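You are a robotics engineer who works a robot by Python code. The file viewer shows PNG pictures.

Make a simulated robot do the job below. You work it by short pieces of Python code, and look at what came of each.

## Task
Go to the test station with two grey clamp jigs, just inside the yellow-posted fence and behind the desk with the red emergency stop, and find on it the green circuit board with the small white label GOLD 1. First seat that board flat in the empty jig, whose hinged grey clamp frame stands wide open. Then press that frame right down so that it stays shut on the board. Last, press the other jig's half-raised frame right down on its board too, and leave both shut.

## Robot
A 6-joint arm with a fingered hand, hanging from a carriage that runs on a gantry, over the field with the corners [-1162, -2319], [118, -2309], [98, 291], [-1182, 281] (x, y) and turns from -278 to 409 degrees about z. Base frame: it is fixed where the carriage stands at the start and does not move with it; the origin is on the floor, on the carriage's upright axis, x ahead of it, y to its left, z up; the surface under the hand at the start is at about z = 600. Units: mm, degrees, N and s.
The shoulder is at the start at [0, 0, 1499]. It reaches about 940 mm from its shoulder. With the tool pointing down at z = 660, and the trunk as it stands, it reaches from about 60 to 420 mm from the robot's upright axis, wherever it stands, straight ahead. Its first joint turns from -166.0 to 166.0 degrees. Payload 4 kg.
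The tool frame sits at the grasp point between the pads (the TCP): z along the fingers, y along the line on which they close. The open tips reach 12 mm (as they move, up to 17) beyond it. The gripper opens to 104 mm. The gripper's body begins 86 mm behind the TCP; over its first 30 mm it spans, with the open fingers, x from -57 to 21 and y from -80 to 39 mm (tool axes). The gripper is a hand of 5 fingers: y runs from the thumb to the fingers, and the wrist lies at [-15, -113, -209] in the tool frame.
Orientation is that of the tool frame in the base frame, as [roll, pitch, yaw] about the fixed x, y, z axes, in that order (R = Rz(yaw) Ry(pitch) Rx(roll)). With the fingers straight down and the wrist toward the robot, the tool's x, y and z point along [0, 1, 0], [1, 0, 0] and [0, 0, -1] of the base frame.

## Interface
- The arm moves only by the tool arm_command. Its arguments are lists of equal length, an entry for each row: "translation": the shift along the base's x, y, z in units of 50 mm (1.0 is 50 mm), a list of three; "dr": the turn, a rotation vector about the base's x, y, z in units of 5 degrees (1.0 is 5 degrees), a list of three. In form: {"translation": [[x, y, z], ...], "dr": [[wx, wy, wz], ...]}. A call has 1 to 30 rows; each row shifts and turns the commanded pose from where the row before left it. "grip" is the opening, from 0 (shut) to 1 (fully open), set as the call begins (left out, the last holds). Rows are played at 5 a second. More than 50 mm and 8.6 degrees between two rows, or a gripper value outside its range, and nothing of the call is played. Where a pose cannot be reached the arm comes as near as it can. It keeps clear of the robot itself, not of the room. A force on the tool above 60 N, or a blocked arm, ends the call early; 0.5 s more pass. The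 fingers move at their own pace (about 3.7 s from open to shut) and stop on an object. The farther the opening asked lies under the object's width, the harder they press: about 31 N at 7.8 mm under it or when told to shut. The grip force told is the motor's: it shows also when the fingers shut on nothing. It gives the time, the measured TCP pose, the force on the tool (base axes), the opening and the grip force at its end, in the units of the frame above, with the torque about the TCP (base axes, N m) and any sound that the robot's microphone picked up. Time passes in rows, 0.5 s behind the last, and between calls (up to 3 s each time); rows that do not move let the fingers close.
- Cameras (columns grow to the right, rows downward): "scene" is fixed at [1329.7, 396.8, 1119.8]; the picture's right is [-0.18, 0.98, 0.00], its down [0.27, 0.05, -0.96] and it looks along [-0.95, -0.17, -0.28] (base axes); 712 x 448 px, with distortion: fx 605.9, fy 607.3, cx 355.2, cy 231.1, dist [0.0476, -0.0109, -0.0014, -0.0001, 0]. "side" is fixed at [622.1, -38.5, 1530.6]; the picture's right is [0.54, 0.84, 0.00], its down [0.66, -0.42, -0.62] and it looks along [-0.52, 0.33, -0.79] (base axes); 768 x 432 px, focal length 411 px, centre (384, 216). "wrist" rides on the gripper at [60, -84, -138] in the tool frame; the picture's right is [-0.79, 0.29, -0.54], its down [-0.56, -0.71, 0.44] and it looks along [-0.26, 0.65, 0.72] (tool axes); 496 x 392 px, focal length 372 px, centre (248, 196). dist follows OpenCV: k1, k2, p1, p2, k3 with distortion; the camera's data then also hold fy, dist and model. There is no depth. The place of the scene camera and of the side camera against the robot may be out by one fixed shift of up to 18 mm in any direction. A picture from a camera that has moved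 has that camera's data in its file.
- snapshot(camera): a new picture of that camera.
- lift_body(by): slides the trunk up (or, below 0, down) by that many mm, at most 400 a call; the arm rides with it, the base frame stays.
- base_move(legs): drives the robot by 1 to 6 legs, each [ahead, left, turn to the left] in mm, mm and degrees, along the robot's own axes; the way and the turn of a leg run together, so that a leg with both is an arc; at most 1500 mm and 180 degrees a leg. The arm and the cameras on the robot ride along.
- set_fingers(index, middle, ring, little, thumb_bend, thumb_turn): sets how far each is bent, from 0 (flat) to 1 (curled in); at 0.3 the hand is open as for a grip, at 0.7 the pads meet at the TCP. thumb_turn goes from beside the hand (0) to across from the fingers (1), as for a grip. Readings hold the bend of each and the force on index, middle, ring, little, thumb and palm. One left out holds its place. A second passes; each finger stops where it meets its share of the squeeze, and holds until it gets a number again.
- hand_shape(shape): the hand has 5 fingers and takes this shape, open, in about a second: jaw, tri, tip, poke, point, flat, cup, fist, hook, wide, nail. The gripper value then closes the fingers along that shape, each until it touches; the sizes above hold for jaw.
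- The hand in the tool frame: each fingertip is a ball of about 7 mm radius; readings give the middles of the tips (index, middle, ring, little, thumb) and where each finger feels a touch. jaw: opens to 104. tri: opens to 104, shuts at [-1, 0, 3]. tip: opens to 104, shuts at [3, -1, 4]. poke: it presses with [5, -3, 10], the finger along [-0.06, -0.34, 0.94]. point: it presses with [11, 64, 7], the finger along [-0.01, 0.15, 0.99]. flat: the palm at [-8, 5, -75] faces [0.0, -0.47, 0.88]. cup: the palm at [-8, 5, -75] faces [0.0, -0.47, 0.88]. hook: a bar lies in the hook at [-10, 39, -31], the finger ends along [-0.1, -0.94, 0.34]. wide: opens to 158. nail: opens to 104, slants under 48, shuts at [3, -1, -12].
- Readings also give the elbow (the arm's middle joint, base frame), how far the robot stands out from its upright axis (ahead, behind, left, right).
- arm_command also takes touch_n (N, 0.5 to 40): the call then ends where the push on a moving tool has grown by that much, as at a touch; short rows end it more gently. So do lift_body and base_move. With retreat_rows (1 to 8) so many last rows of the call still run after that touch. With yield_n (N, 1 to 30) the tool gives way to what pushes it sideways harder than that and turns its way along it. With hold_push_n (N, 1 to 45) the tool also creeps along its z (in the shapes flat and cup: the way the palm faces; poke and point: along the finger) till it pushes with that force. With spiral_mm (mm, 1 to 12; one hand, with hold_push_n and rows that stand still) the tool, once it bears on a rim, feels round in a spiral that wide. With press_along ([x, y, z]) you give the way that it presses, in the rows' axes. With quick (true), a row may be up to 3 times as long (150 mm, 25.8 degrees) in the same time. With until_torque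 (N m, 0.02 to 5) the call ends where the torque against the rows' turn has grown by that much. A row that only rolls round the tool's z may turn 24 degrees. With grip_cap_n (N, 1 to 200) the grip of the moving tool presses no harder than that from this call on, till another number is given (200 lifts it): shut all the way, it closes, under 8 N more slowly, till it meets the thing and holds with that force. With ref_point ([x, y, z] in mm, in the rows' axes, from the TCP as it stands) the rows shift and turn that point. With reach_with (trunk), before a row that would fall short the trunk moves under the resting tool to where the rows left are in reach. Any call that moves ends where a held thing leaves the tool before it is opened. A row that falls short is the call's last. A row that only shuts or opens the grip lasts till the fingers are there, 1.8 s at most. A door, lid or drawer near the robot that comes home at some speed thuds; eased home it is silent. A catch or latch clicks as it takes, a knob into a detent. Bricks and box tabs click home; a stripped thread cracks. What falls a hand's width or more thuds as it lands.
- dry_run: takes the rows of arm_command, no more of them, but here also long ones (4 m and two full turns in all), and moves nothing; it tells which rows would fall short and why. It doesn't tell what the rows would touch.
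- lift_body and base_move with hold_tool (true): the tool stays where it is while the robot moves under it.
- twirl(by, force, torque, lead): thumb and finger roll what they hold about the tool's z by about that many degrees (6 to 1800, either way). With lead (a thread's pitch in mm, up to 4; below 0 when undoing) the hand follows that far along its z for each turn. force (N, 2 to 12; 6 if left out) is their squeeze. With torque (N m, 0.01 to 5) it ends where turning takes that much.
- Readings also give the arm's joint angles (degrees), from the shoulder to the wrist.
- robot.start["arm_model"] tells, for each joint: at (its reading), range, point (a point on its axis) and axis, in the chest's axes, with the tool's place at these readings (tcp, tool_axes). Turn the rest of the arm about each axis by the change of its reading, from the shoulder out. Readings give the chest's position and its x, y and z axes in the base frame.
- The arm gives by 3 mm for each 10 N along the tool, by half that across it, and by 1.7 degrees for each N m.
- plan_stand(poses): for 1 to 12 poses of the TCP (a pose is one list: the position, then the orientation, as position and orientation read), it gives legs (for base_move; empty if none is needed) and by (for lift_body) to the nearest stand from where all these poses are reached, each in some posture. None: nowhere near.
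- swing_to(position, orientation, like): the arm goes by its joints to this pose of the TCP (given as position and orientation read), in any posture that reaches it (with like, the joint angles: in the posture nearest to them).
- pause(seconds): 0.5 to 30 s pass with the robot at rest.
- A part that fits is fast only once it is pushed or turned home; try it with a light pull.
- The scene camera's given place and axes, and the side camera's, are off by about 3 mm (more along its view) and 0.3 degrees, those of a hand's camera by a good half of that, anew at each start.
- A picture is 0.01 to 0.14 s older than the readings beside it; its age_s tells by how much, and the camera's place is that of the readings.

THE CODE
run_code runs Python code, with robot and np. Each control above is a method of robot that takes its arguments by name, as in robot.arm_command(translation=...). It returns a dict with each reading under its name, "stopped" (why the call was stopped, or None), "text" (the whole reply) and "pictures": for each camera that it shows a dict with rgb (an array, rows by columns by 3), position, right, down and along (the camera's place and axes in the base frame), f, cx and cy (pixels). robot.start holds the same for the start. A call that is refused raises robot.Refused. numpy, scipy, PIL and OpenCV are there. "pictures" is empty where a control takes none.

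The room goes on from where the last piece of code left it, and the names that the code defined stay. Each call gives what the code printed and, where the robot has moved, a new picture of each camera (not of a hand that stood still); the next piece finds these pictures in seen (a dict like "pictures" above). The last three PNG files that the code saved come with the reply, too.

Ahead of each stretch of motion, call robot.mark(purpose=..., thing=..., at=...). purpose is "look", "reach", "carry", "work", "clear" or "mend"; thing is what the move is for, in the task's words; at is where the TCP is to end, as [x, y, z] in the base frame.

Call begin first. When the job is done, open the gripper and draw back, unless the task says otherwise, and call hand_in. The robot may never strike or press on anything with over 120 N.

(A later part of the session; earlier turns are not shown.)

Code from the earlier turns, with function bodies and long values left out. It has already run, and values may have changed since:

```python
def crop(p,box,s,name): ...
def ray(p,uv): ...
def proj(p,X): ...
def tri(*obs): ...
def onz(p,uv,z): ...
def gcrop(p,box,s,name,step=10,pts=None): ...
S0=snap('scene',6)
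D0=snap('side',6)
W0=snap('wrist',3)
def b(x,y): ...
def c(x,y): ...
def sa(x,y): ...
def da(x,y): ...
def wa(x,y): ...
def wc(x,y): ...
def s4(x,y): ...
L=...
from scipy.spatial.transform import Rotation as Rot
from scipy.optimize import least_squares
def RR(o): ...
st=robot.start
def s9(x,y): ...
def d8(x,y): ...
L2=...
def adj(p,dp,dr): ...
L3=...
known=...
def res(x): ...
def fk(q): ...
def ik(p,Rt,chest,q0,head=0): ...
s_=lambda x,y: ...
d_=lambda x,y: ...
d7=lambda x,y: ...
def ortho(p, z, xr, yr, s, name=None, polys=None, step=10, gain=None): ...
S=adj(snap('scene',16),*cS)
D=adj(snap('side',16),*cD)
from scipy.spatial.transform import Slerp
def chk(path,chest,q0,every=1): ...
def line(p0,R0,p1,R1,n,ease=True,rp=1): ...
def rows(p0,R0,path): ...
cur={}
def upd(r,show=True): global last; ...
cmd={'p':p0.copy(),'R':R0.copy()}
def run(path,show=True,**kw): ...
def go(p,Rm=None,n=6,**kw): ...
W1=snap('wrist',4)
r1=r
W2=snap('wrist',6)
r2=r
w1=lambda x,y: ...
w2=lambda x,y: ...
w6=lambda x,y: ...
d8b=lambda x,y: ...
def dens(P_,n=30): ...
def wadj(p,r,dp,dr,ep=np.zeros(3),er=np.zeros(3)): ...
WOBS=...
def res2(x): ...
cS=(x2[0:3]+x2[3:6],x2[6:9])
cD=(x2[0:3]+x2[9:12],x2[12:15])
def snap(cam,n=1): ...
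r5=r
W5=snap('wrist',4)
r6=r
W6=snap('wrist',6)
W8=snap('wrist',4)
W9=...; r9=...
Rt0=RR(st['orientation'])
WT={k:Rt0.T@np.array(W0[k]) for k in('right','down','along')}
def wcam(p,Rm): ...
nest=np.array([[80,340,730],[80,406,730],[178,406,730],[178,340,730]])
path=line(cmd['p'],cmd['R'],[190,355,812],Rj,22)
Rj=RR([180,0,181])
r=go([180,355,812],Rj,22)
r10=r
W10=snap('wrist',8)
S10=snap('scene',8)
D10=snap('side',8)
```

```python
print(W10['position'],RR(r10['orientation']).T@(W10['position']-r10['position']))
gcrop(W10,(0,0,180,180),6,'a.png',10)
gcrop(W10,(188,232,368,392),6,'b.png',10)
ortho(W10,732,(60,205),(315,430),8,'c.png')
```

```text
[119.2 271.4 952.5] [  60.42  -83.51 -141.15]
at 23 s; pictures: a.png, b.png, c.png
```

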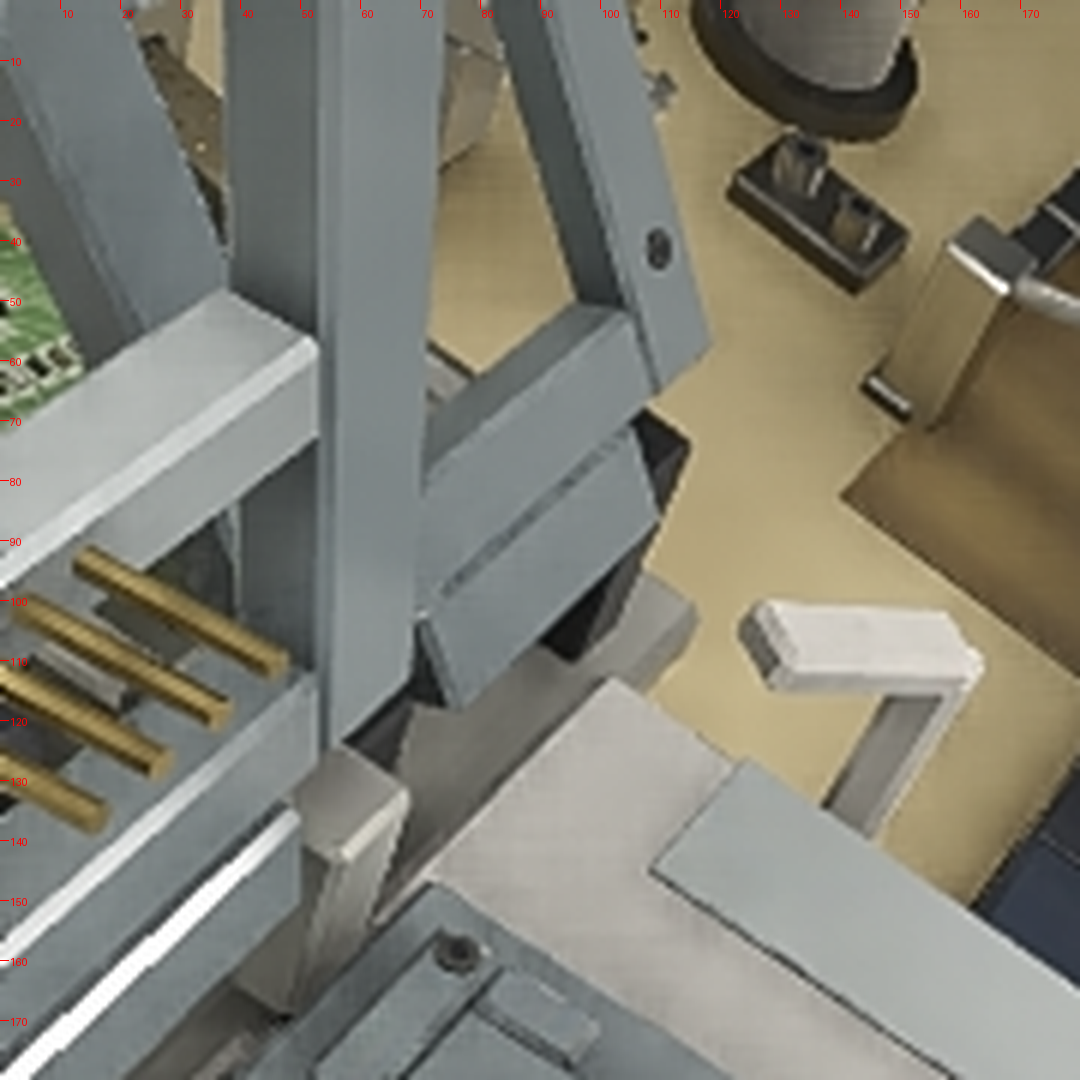

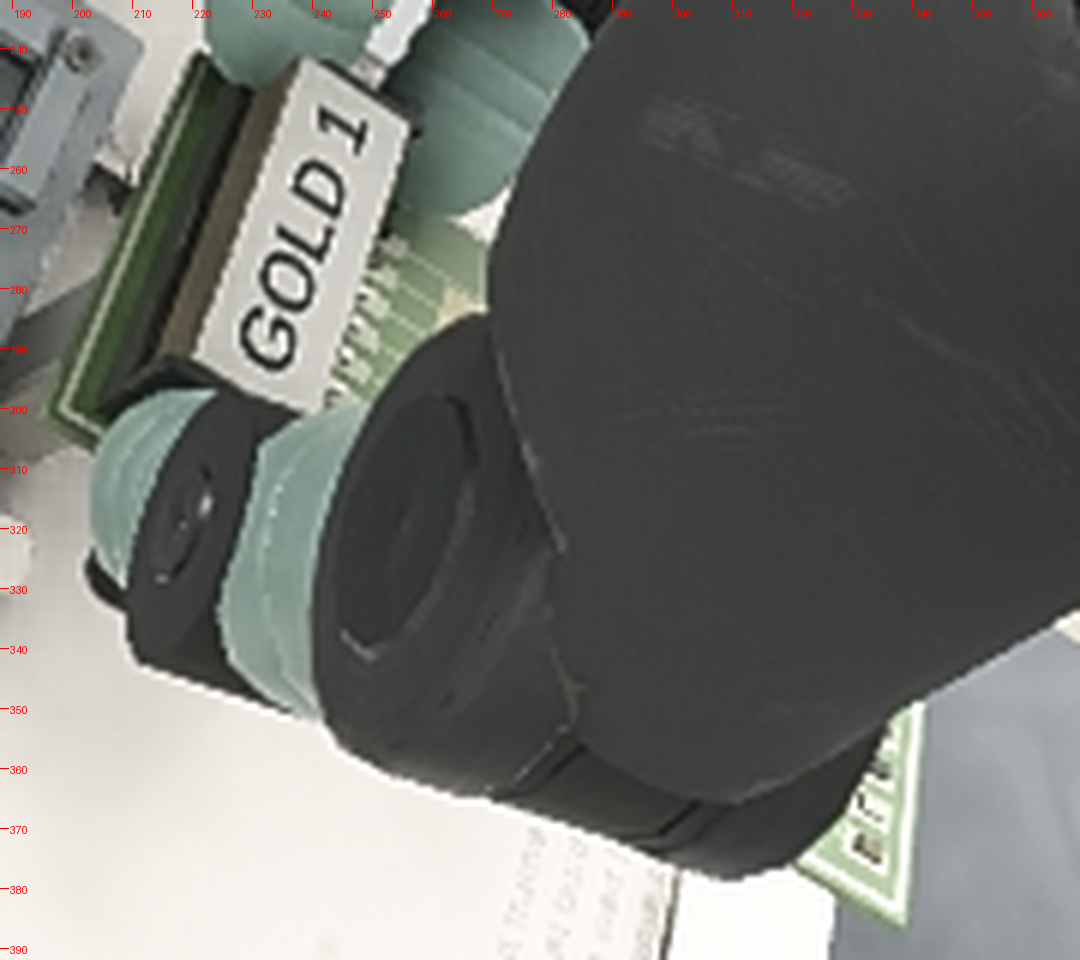

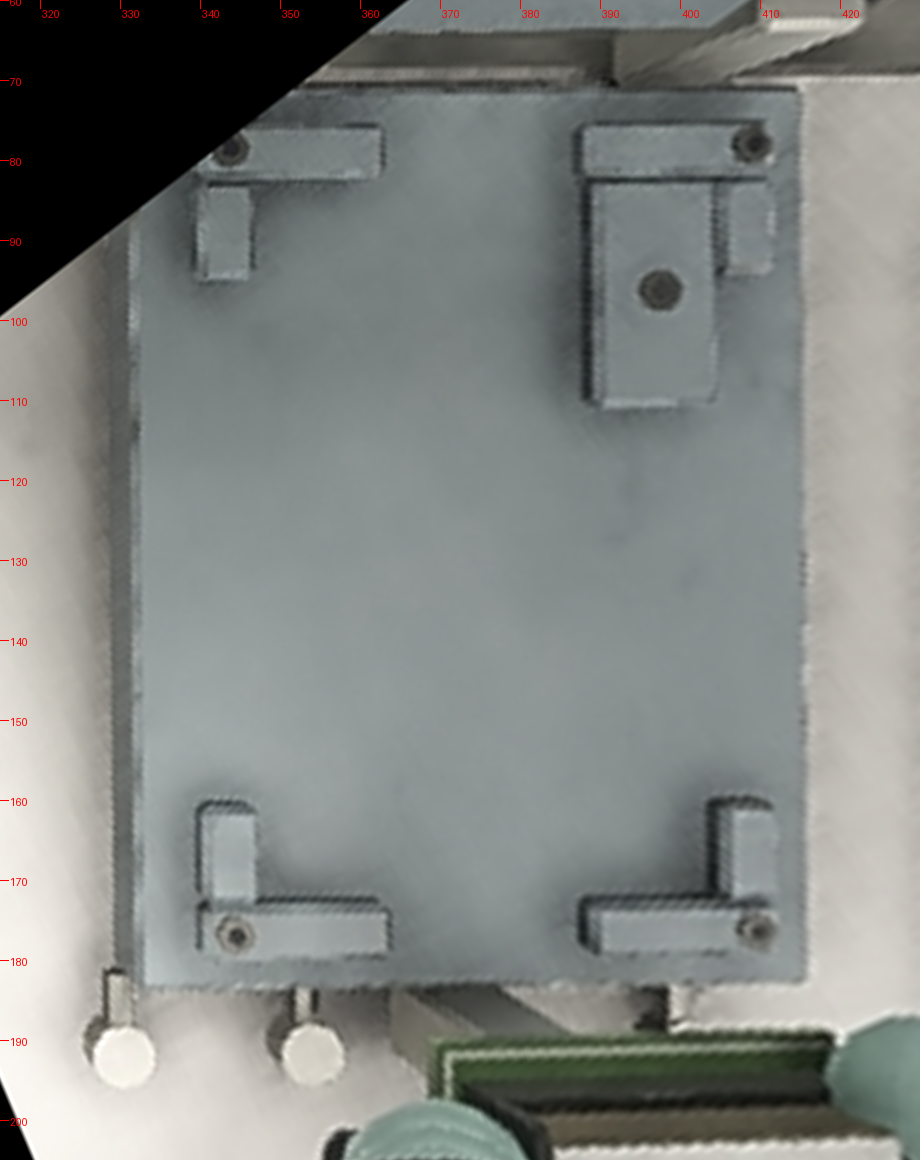

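```python
w10=lambda x,y:(x/4.5,130+y/4.5); w10a=lambda x,y:(x/6,y/6); wb=lambda x,y:(188+x/6,232+y/6)
s10=lambda x,y:(395+x/9,165+y/9); d10=lambda x,y:(380+x/9,150+y/9); s18=lambda x,y:(415+x/18,232+y/18)
VW={'W0':(W0,st),'W1':(W1,r1),'W2':(W2,r2),'W5':(W5,r5),'W10':(W10,r10)}
OB={}  # static points
for n,s,d,w in L2+L3:
    OB[n]=[('S',s),('D',d)]+([('W0',w)] if w else [])
OB['base front L'].append(('W10',w10(724,990)));OB['base front R'].append(('W10',w10(953,492)))
OB['knob1']=[('S',s18(92,695)),('D',d10(339,855)),('W10',w10(771,1042))]
OB['knob2']=[('S',s18(308,708)),('D',d10(410,812)),('W10',w10(843,872))]
OB['keyscrew']=[('S',s18(682,360)),('D',c(547,715)),('W10',w10(410,258))]
OB['plat BR']=[('D',c(672,592)),('W10',w10a(612,678)),('S',b(722,828))]
OB['frame2 screw']=[('D',c(724,427)),('W10',w10a(659,249)),('S',b(866,674))]
OB['frame2 bot R'].append(('W10',w10a(711,346)))
# board points: name -> initial board coords (u along A-F, v left, w up)
BP={'A':(0,0,0),'B':(0,-52,0),'C':(46,-52,0),'D':(46,-36,0),'E':(85,-36,0),'F':(85,0,0),'l1':(81,-32,10.5),'l2':(71,-32,10.5),'l3':(71,-4,10.5),'l4':(81,-4,10.5)}
BO=[]
for (n,s,d,w),k in zip(L[:6],'ABCDEF'):
    BO+=[('tab',k,'S',s),('tab',k,'D',d)]+([('tab',k,'W0',w)] if w else [])+[('tab',k,'W%d'%i,uv) for i,uv in WOBS[n]]
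BO+=[('tab',k,'W5',wb(*q)) for k,q in dict(A=(946,948),E=(232,50),F=(60,424),l1=(333,58),l2=(445,132),l3=(326,445),l4=(205,368)).items()]
BO+=[('tab',k,'W2',w2(*q)) for k,q in dict(l1=(429,153),l2=(502,195),l3=(396,410),l4=(319,366)).items()]
BO+=[('h10',k,'W10',wb(*q)) for k,q in dict(A=(906,926),E=(200,52),F=(45,414),l1=(304,56),l2=(412,125),l3=(313,418),l4=(193,360)).items()]
BO+=[('h10',k,'S',s10(*q)) for k,q in dict(A=(242,683),B=(496,712),C=(502,648)).items()]
BO+=[('h10',k,'D',d10(*q)) for k,q in dict(A=(524,826),B=(688,738),C=(566,618),D=(522,641)).items()]
def BA(verbose=True):
    global FIT
    par={'sh':(np.zeros(3),10),'Sp':(np.zeros(3),2.5),'Sr':(np.zeros(3),.25),'Dp':(np.zeros(3),2.5),'Dr':(np.zeros(3),.25),'Wp':(np.zeros(3),1.8),'Wr':(np.zeros(3),.2)}
    for v in VW: par[v+'p']=(np.zeros(3),.6);par[v+'r']=(np.zeros(3),.1)
    cam0=dict(S=S,D=D,**{v:VW[v][0] for v in VW})
    for n,o in OB.items(): par['X'+n]=(tri(*[(cam0[v],uv) for v,uv in o])[0],None)
    par['dims']=(np.array([85,52,46,36,81,71,32,4,10.5]),None)
    par['tab']=(np.array([416,188,603,43.7]),None)
    hs=sorted({h for h,*_ in BO if h!='tab'})
    for h in hs:
        rr=VW['W'+h[1:]][1]; par[h]=(np.r_[np.array(rr['position'])+[76,-20,-12],0,0,180],None)
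    ks=list(par);off=np.cumsum([0]+[len(par[k][0]) for k in ks])
    def un(x): return {k:x[off[i]:off[i+1]] for i,k in enumerate(ks)}
    def cams(q):
        C={'S':adj(S0,q['sh']+q['Sp'],q['Sr']),'D':adj(D0,q['sh']+q['Dp'],q['Dr'])}
        for v,(p,r) in VW.items(): C[v]=wadj(p,r,q['Wp'],q['Wr'],q[v+'p'],q[v+'r'])
        return C
    def bp(q):
        Lb,Wb,Ln,Wn,a,b,c_,d,h=q['dims']
        return {'A':(0,0,0),'B':(0,-Wb,0),'C':(Ln,-Wb,0),'D':(Ln,-Wn,0),'E':(Lb,-Wn,0),'F':(Lb,0,0),'l1':(a,-c_,h),'l2':(b,-c_,h),'l3':(b,-d,h),'l4':(a,-d,h)}
    def f(x,lab=False):
        q=un(x);C=cams(q);r=[];lb=[]
        for k in ks:
            if par[k][1]: r.append(q[k]/par[k][1]);lb.append(k)
        for n,o in OB.items():
            for v,uv in o: r.append((proj(C[v],q['X'+n])-uv)/.5);lb.append((n,v))
        B=bp(q);PS={'tab':(q['tab'][:3],RR([0,0,q['tab'][3]]))};PS.update({h:(q[h][:3],RR(q[h][3:])) for h in hs})
        for h,k,v,uv in BO: r.append((proj(C[v],PS[h][0]+PS[h][1]@B[k])-uv)/.5);lb.append((h,k,v))
        for k,Xi,uv in known: r.append((proj(C[k],Xi)-uv)/1.5);lb.append('tip')
        r.append([(q['tab'][2]-602.7)/.8]);lb.append('touch')
        return list(zip(lb,r)) if lab else np.concatenate(r)
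    s=least_squares(f,np.concatenate([par[k][0] for k in ks]),loss='soft_l1',f_scale=2,x_scale='jac');q=un(s.x)
    FIT=dict(q=q,C=cams(q),B=bp(q))
    if verbose:
        for k in ks: print(k,q[k])
        print(s.cost,[(l,np.round(r,1)) for l,r in f(s.x,True) if np.abs(r).max()>2.2])
BA()
```

```text
sh [-4.04  7.93  4.64]
Sp [1.05 0.76 1.31]
Sr [-0.01  0.07 -0.3 ]
Dp [-1.32 -0.29 -1.01]
Dr [0.08 0.15 0.06]
Wp [-0.23  0.02  1.92]
Wr [ 0.11 -0.09 -0.  ]
W0p [-0.17 -0.35 -0.07]
W0r [-0.04  0.05 -0.05]
W1p [-0.04 -0.34  0.19]
W1r [-0.1   0.01 -0.  ]
W2p [ 0.22  0.11 -0.16]
W2r [ 0.03 -0.02  0.02]
W5p [ 0.12  0.21 -0.14]
W5r [ 0.03 -0.01  0.01]
W10p [-0.11 -0.04  0.01]
W10r [-0.01  0.02  0.02]
Xh1 [543.01 343.83 792.31]
Xh2 [572.82 363.12 792.22]
Xh3 [607.85 344.37 792.29]
Xbar c1 [579.26 457.75 803.43]
Xbar c2 [558.38 457.37 803.03]
Xbase front L [184.12 333.19 728.81]
Xbase front R [183.3  415.98 728.4 ]
Xbase back L [ 75.7  330.82 729.91]
Xlatch top [190.19 374.43 748.54]
Xframe1 top L [ 38.3  332.92 866.12]
Xtab1 L [ 36.83 357.11 886.2 ]
Xtab1 R [ 35.57 388.61 886.27]
Xhinge L [ 66.34 342.49 748.81]
Xhinge R [ 66.81 403.42 749.97]
Xtab2 L [-22.21 444.17 843.65]
Xtab2 R [-23.59 475.06 842.73]
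Xframe2 top R [-10.52 499.48 827.38]
Xframe2 bot R [ 51.   500.88 736.12]
Xknob1 [194.48 331.99 723.7 ]
Xknob2 [193.93 356.06 723.87]
Xkeyscrew [ 97.07 394.11 735.17]
Xplat BR [ 66.97 461.6  717.87]
Xframe2 screw [ 43.43 493.86 750.34]
dims [84.71 51.93 46.76 35.23 80.4  69.89 30.92  2.87 12.89]
tab [415.69 188.75 603.23  43.61]
h10 [252.56 337.91 803.07   3.77   1.51 180.14]
29.238042776517947 [(('h10', 'l3', 'W10'), array([-0.2,  3.4]))]
at 23 s; pictures: none, as the robot has not moved
```

```python
BO=[o for o in BO if o[:2]!=('h10','l3')]
BA(False);q=FIT['q'];C=FIT['C'];print(q['h10'],q['dims'],q['Wp'],q['Xbase front L'],q['Xbase front R'])
ortho(C['W10'],729,(60,205),(315,430),8,'a.png')
for nm,u in [('FL',(722,885)),('FR',(906,497)),('BR',(343,129)),('BL',(12,484))]:
    print(nm,onz(C['W10'],w10(*u),732.5),onz(C['W10'],w10(*u),733.5))
print('base',[onz(C['W10'],w10(*u),728.8) for u in [(724,990),(953,492),(322,76)]])
# pins: on plane y of the board pads
def ony(p,uv,y):
    o,d=ray(p,uv); return (o+d*(y-o[1])/d[1]).round(1)
print('pin',tri((C['W10'],w10a(280,665)),(C['S'],b(353,458))),tri((C['W10'],w10a(97,820)),(C['S'],b(285,457))))
print('pin tip/base',ony(C['W10'],w10a(280,665),374),ony(C['W10'],w10a(82,560),374))
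print('frame inner rail',[ony(C['W10'],w10a(*u),404) for u in [(320,5),(226,5),(320,340),(228,288),(325,745)]])
gcrop(C['W10'],(0,130,370,392),3,'b.png',10,[q['h10'][:3]+RR(q['h10'][3:])@v for v in FIT['B'].values()])
```

```text
[252.63 337.8  803.     3.53   1.29 180.27] [84.77 51.94 46.79 35.2  80.39 69.8  31.11  2.9  12.58] [-0.27 -0.08  1.89] [184.14 333.08 728.94] [183.32 415.84 728.53]
FL [176.7 343.3 732.5] [176.5 343.  733.5]
FR [175.7 407.8 732.5] [175.4 407.2 733.5]
BR [ 78.8 407.  732.5] [ 79.  406.3 733.5]
BL [ 79.4 342.6 732.5] [ 79.6 342.3 733.5]
base [array([184.1, 333.2, 728.8]), array([183.2, 415.7, 728.8]), array([ 71.1, 414.7, 728.8])]
pin (array([ 70.9, 372.2, 805.9]), [0.6, 0.6]) (array([ 70.2, 355.6, 804.7]), [0.4, 0.4])
pin tip/base [ 70.1 374.  804.4] [ 55.3 374.  801.3]
frame inner rail [array([ 47.5, 404. , 829.9]), array([ 41.2, 404. , 824.5]), array([ 52.6, 404. , 801.5]), array([ 44.9, 404. , 800.1]), array([ 61.5, 404. , 755. ])]
at 23 s; pictures: a.png, b.png
```

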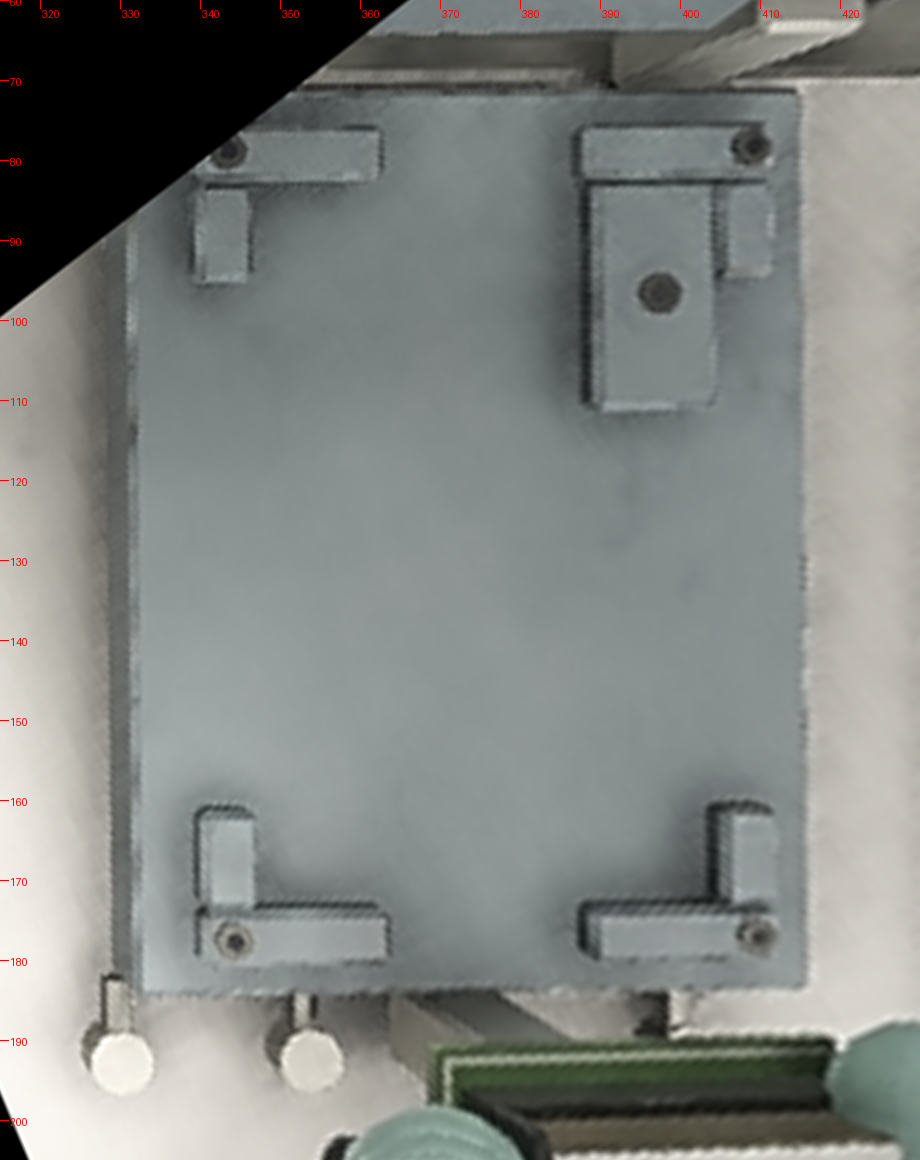

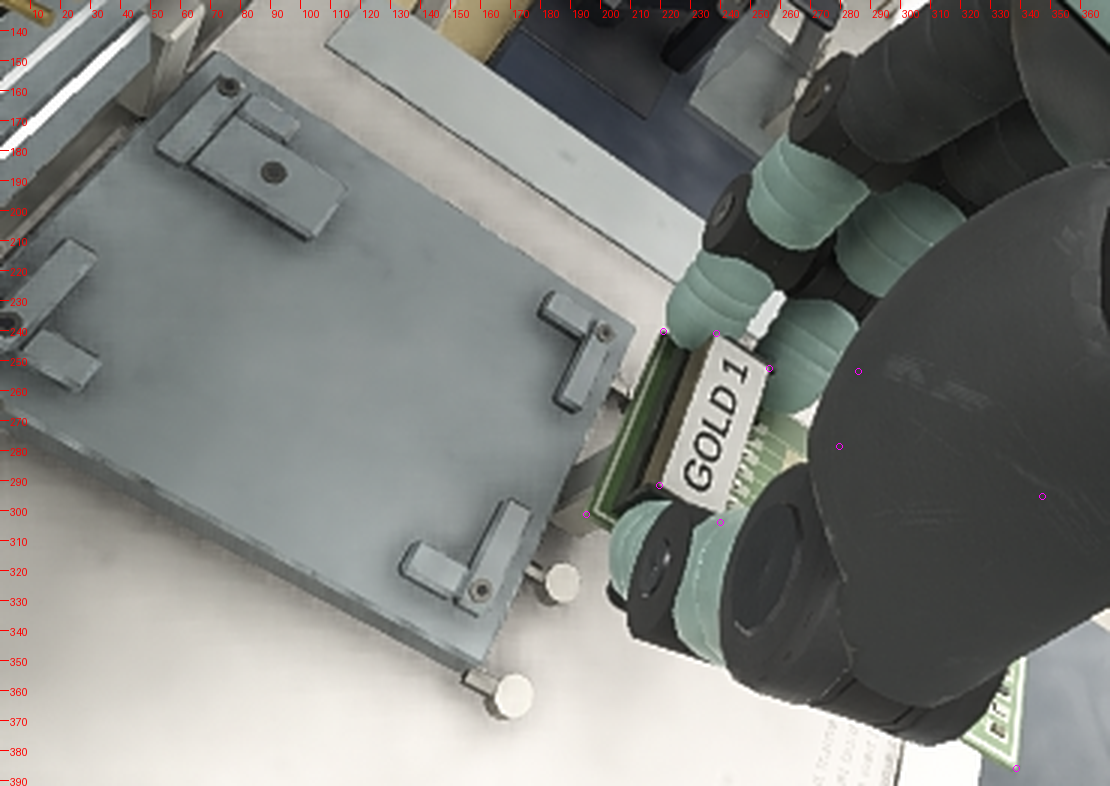

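```python
def inhand(h,r):
    Rt=RR(r['orientation']);return Rt.T@(h[:3]-np.array(r['position'])),Rt.T@RR(h[3:])
tb,Rb=inhand(q['h10'],r10)
print('tips in board frame',(np.array(r10['fingertips'])-tb)@Rb)
Rn=RR([0,0,180.55]);An=np.array([127.6,374.6,730.4])-Rn@[42.4,-26,0]
Rt=Rn@Rb.T;pt=An-Rt@tb;print(An,pt,Rot.from_matrix(Rt).as_euler('xyz',degrees=True))
def bez(P_,R0_,R1_,n):
    P_=np.array(P_,float);sl=Slerp([0,1],Rot.from_matrix([R0_,R1_]));out=[]
    for i in range(1,n+1):
        t=i/n;t=0.4*t+0.6*(3*t*t-2*t**3);Q=P_.copy()
        while len(Q)>1: Q=Q[:-1]*(1-t)+Q[1:]*t
        out.append((Q[0],sl(min(t,1)).as_matrix()))
    return out
path=bez([cmd['p'],[110,365,795],pt+[0,0,40],pt+[0,0,9]],cmd['R'],Rt,12)
for p,Rm in path: print(p,'A',p+Rm@tb)
robot.mark(purpose='carry',thing='green circuit board GOLD 1',at=pt.tolist())
r=run(path);r11=r;print(r['fingertips'])
_=snap('side',2)
W11=snap('wrist',8);S11=snap('scene',8);D11=snap('side',8)
gcrop(W11,(160,190,370,392),5.5,'a.png',10)
gcrop(S11,(405,210,485,285),12,'b.png',10)
gcrop(D11,(380,180,460,255),12,'c.png',10)
```

```text
tips in board frame [[ 81.42 -36.29   8.94]
 [ 64.33 -35.35   7.7 ]
 [ 45.45  -9.88  74.79]
 [ 29.42  -6.3   78.83]
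 [ 74.05   3.44   7.8 ]]
[170.25 349.01 730.4 ] [ 96.04 365.81 741.36] [ 176.56   -1.25 -178.75]
[170.86 356.3  809.72] A [245.22 338.68 801.36]
[158.68 358.   806.43] A [233.03 340.44 797.89]
[145.32 359.84 802.35] A [219.65 342.34 793.58]
[132.35 361.57 797.61] A [206.67 344.14 788.59]
[120.94 363.03 792.29] A [195.25 345.69 782.98]
[111.77 364.15 786.43] A [186.06 346.91 776.83]
[105.03 364.93 780.08] A [179.3  347.77 770.19]
[100.55 365.4  773.38] A [174.81 348.34 763.2 ]
[ 97.92 365.66 766.57] A [172.16 348.68 756.14]
[ 96.62 365.77 760.08] A [170.84 348.86 749.42]
[ 96.13 365.8  754.45] A [170.35 348.96 743.62]
[ 96.04 365.81 750.36] A [170.25 349.01 739.4 ]
{'stopped': None, 't': 26.0, 'position': [95.9, 365.7, 750.4], 'orientation': [177.1, -1.2, -178.5], 'contact_force': [0.0, 0.9, 0.0], 'wrist_torque': [-0.01, -0.01, -0.01], 'grip_width': 23.9, 'grip_force': 19.9, 'finger forces': [8.5, 11.2, 0.0, 0.0, 19.5, 0.0], 'joint angles': [-55.8, -10.0, 0.0, 85.6, -29.5, -37.9, -9.0]} []
[[7.1, 18.7, 3.3], [-10.0, 17.5, 4.1], [-27.1, -4.1, -64.8], [-43.0, -7.6, -69.4], [-1.4, -20.5, 2.3]]
at 26 s; pictures: scene, wrist, side, a.png, b.png, c.png
```

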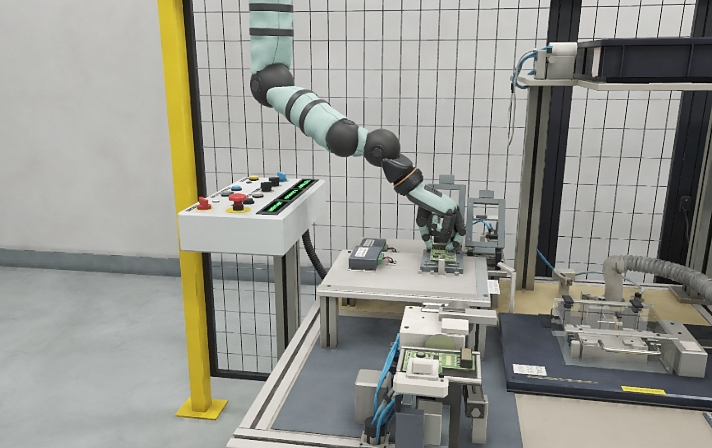

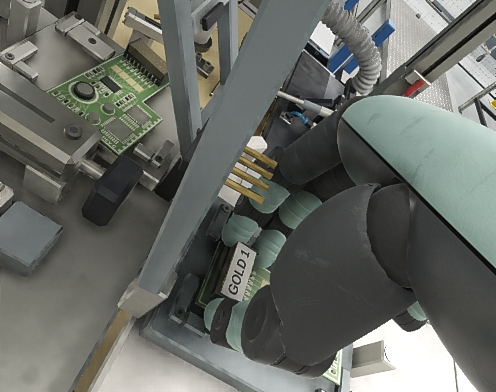

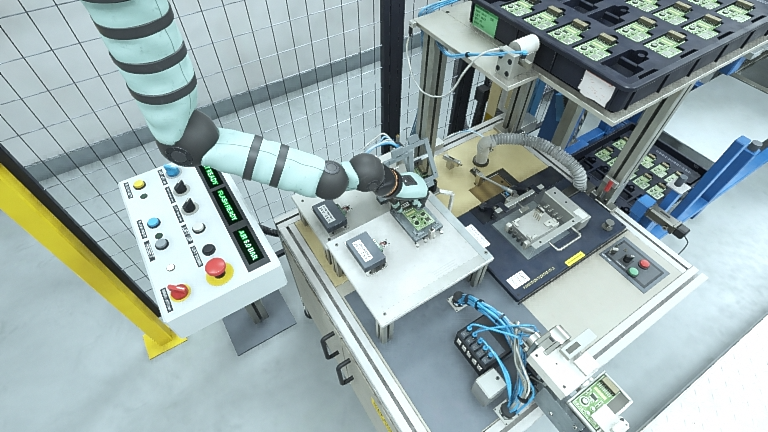

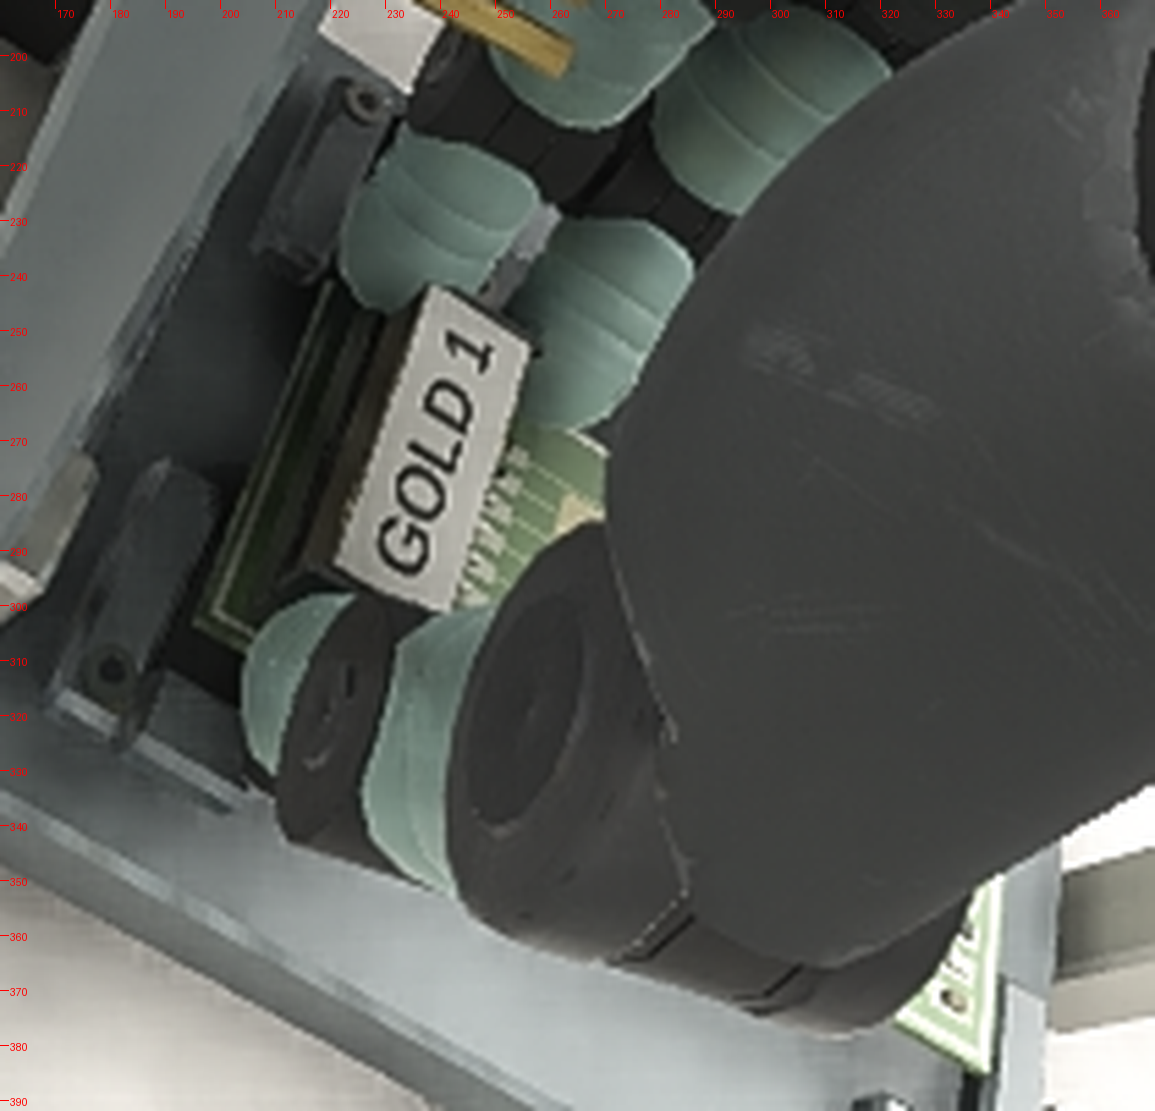

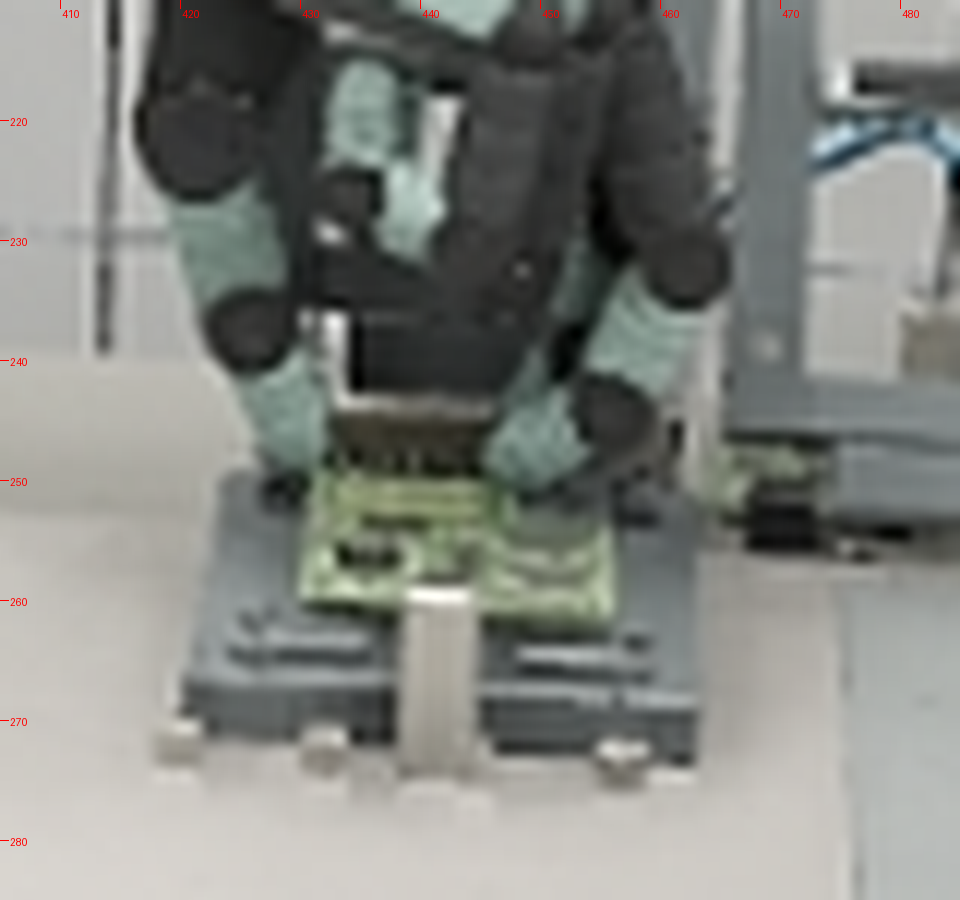

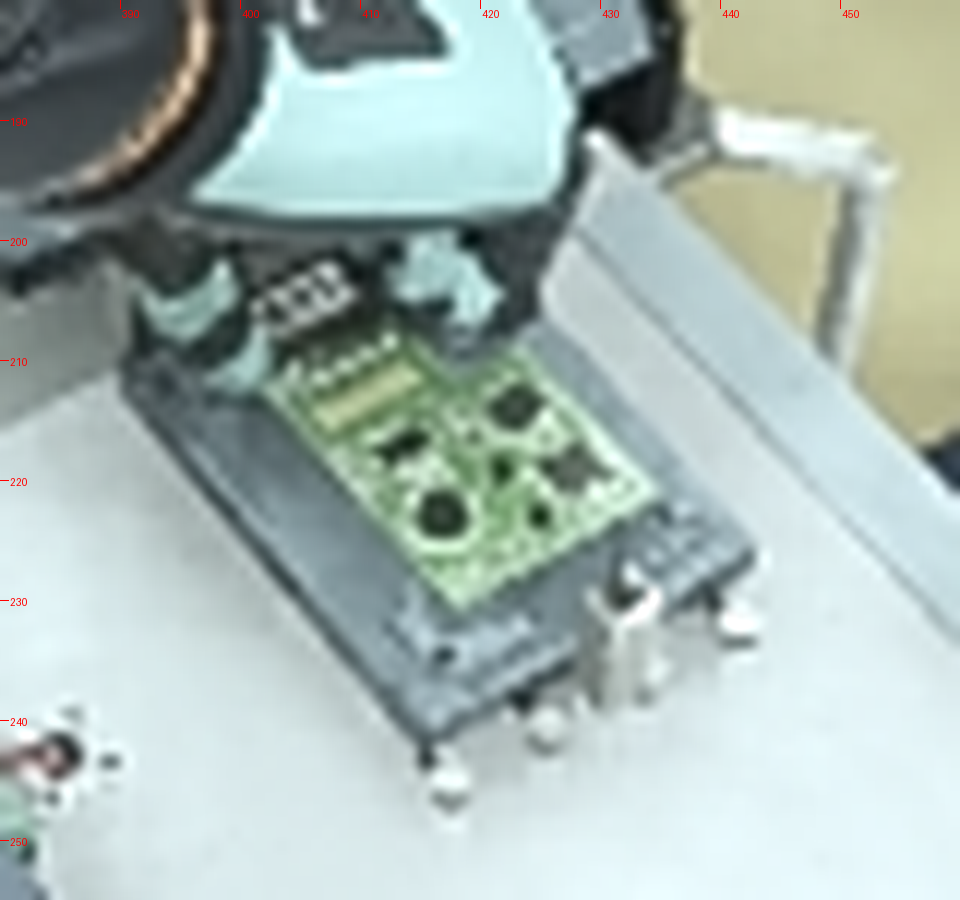

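```python
w11=lambda x,y:(160+x/5.5,190+y/5.5); s11=lambda x,y:(405+x/12,210+y/12); d11=lambda x,y:(380+x/12,180+y/12)
VW['W11']=(W11,r11)
OB['scrBL']=[('W10',w10(12,484)),('W11',w11(112,670))]
OB['scrBR']=[('W10',w10(343,129)),('W11',w11(367,101)),('S',s18(783,311))]
BO+=[('h11',k,'W11',w11(*u)) for k,u in dict(A=(992,1076),E=(329,280),F=(194,622),l1=(431,286),l2=(531,346),l4=(335,565)).items()]
BO+=[('h11',k,'S',s11(*u)) for k,u in dict(A=(298,595),B=(615,613)).items()]
BO+=[('h11',k,'D',d11(*u)) for k,u in dict(A=(457,610),B=(660,494),C=(516,346)).items()]
BA(False);q=FIT['q'];C=FIT['C']
for k in('h11','XscrBL','XscrBR','Xbase front L','Xbase front R','W11p','W11r'):print(k,q[k])
h=q['h11'];print({k:(h[:3]+RR(h[3:])@v).round(1).tolist() for k,v in FIT['B'].items()})
print('centre',h[:3]+RR(h[3:])@[42.4,-26,0])
zb=(q['Xbase front L'][2]+q['Xbase front R'][2])/2
bb=[onz(C['W10'],w10(*u),zb) for u in [(724,990),(953,492),(322,76)]];print(bb,(bb[0]+bb[2])/2)
ortho(C['W10'],zb+1.5,(60,205),(315,430),7,'a.png',[[h[:3]+RR(h[3:])@FIT['B'][k] for k in 'ABCDEF']])
gcrop(W11,(0,0,260,260),4.5,'b.png',10)
```

```text
h11 [169.43 349.35 739.43   1.1   -0.34 181.88]
XscrBL [ 80.92 340.94 737.42]
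XscrBR [ 80.33 404.2  736.71]
Xbase front L [184.58 332.96 729.09]
Xbase front R [183.79 415.58 728.69]
W11p [-0.37  0.17  0.08]
W11r [0.02 0.02 0.04]
{'A': [169.4, 349.3, 739.4], 'B': [167.7, 401.2, 738.4], 'C': [121.0, 399.7, 738.7], 'D': [121.5, 383.0, 739.0], 'E': [83.6, 381.7, 739.3], 'F': [84.8, 346.6, 739.9], 'l1': [88.2, 377.8, 752.1], 'l2': [98.7, 378.2, 752.1], 'l3': [99.6, 350.1, 752.6], 'l4': [89.1, 349.8, 752.6]}
centre [126.19 373.94 739.18]
[array([184.6, 333.2, 728.9]), array([183.7, 415.5, 728.9]), array([ 71.8, 414.5, 728.9])] [128.2  373.85 728.9 ]
at 26 s; pictures: a.png, b.png
```

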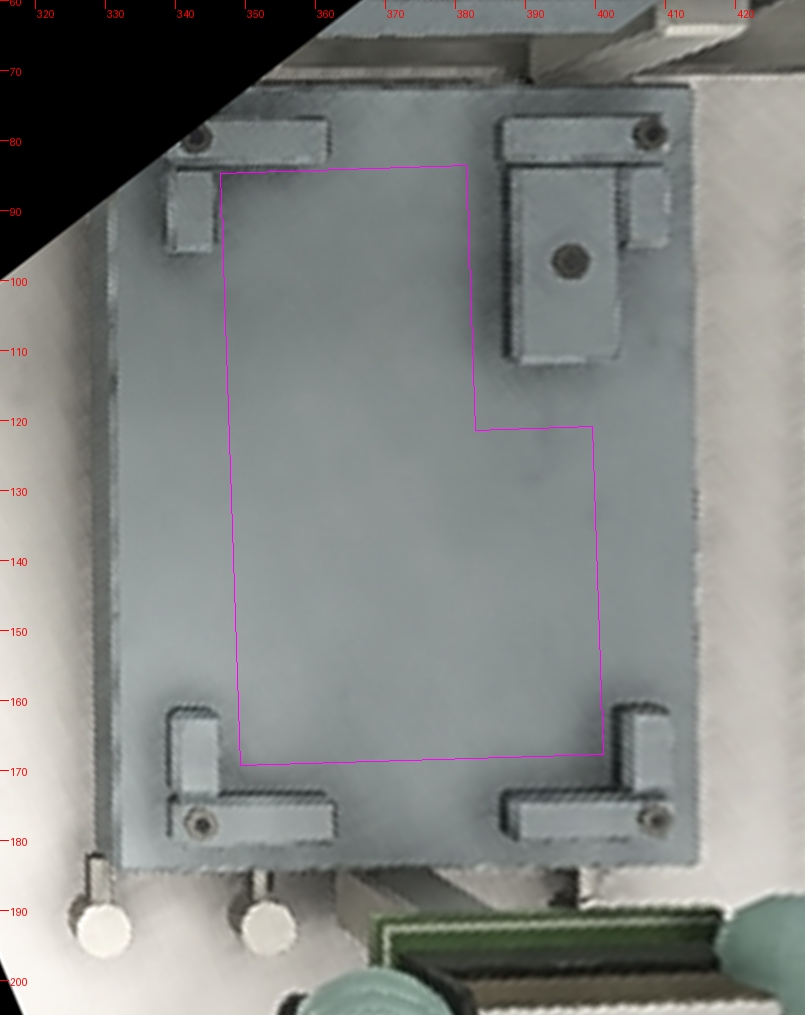

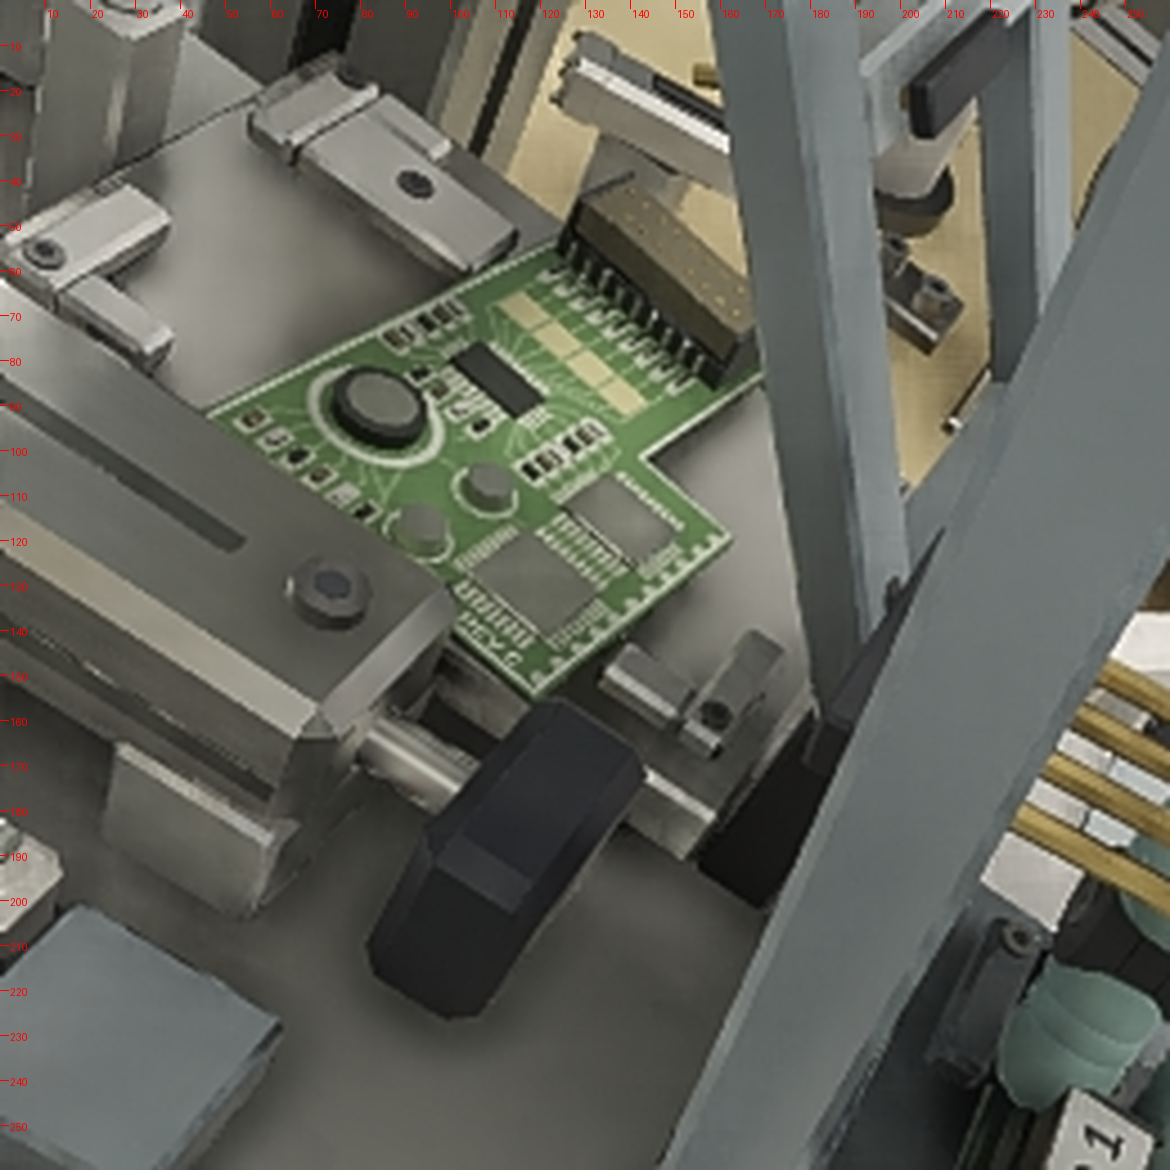

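```python
tb,Rb=inhand(q['h11'],r11)
Rn=RR([0.6,0,180.6]);An=np.array([128.4,373.6,730.5])-Rn@[42.4,-26,0]
Rt=Rn@Rb.T;pt=An-Rt@tb
dp=cmd['p']-cur['p'];dR=cmd['R']@cur['R'].T
print(pt,Rot.from_matrix(Rt).as_euler('xyz',degrees=True),dp,np.degrees(Rot.from_matrix(dR).as_rotvec()))
Rc=Rot.from_rotvec(0.5*Rot.from_matrix(dR).as_rotvec()).as_matrix()@Rt
path=[(pt+[0,0,z],Rc) for z in (8,7,6,5,4,3.2,2.4,1.6,0.8,0,-0.8)]
r=run(path,touch_n=2.5);r12=r;print(r['text'])
_=snap('side',2)
W12=snap('wrist',8);S12=snap('scene',8);D12=snap('side',8)
def bright(p,g=0.6):
    q_=dict(p);q_['rgb']=(255*(p['rgb']/255.)**g).astype(np.uint8);return q_
gcrop(bright(W12),(160,190,370,392),5.5,'a.png',10)
gcrop(S12,(405,210,485,285),12,'b.png',10)
gcrop(D12,(380,180,460,255),12,'c.png',10)
```

```text
[ 97.87 365.95 741.47] [ 176.6    -0.87 -179.77] [ 0.14  0.11 -0.04] [ 0.54  0.06 -0.26]
{'stopped': "stopped in row 3: the force on the tool changed by as much as was asked; the commanded pose now lies on the row's line, as far along as the tool got", 't': 27.0, 'position': [96.9, 365.8, 750.2], 'orientation': [176.3, -1.0, -179.8], 'contact_force': [0.5, 0.4, 0.4], 'wrist_torque': [-0.04, 0.02, -0.01], 'grip_width': 22.8, 'grip_force': 20.1, 'finger forces': [8.4, 10.3, 0.1, 0.0, 19.4, 0.1], 'joint angles': [-56.4, -10.4, 0.0, 85.8, -27.8, -36.9, -8.8]} []
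t: 27.0
position: [96.9, 365.8, 750.2]
orientation: [176.3, -1.0, -179.8]
contact_force: [0.5, 0.4, 0.4]
wrist_torque: [-0.04, 0.02, -0.01]
grip_width: 22.8
grip_force: 20.1
shape: tri
bend: [0.61, 0.62, 1.0, 1.0, 0.59, 1.0]
finger forces: [8.4, 10.3, 0.1, 0.0, 19.4, 0.1]
fingertips: [[7.1, 18.7, 3.3], [-10.0, 17.5, 4.1], [-27.1, -4.1, -64.8], [-43.0, -7.6, -69.4], [0.3, -21.4, 2.9]]
touch: [[7.1, 14.6, 3.4], [-7.8, 15.7, 9.3], -, -, [-0.2, -17.4, 2.9]]
joint angles: [-56.4, -10.4, 0.0, 85.8, -27.8, -36.9, -8.8]
elbow: [-14.6, -25.9, 1066.7]
joints allow a turn about the tool's z of: [190.0, -170.0]
trunk travel left (down, up): [-394.0, 204.0]
robot x, y, heading: [1.5, -2.2, 0.1]
stands out: [285.0, 98.0, 422.0, 102.0]
chest position: [-0.2, -0.3, 1444.4]
chest axes: [[1.0, 0.0, 0.0], [0.0, 1.0, 0.0], [0.0, 0.0, 1.0]]
stopped in row 3: the force on the tool changed by as much as was asked; the commanded pose now lies on the row's line, as far along as the tool got
at 27 s; pictures: scene, wrist, side, a.png, b.png, c.png
```

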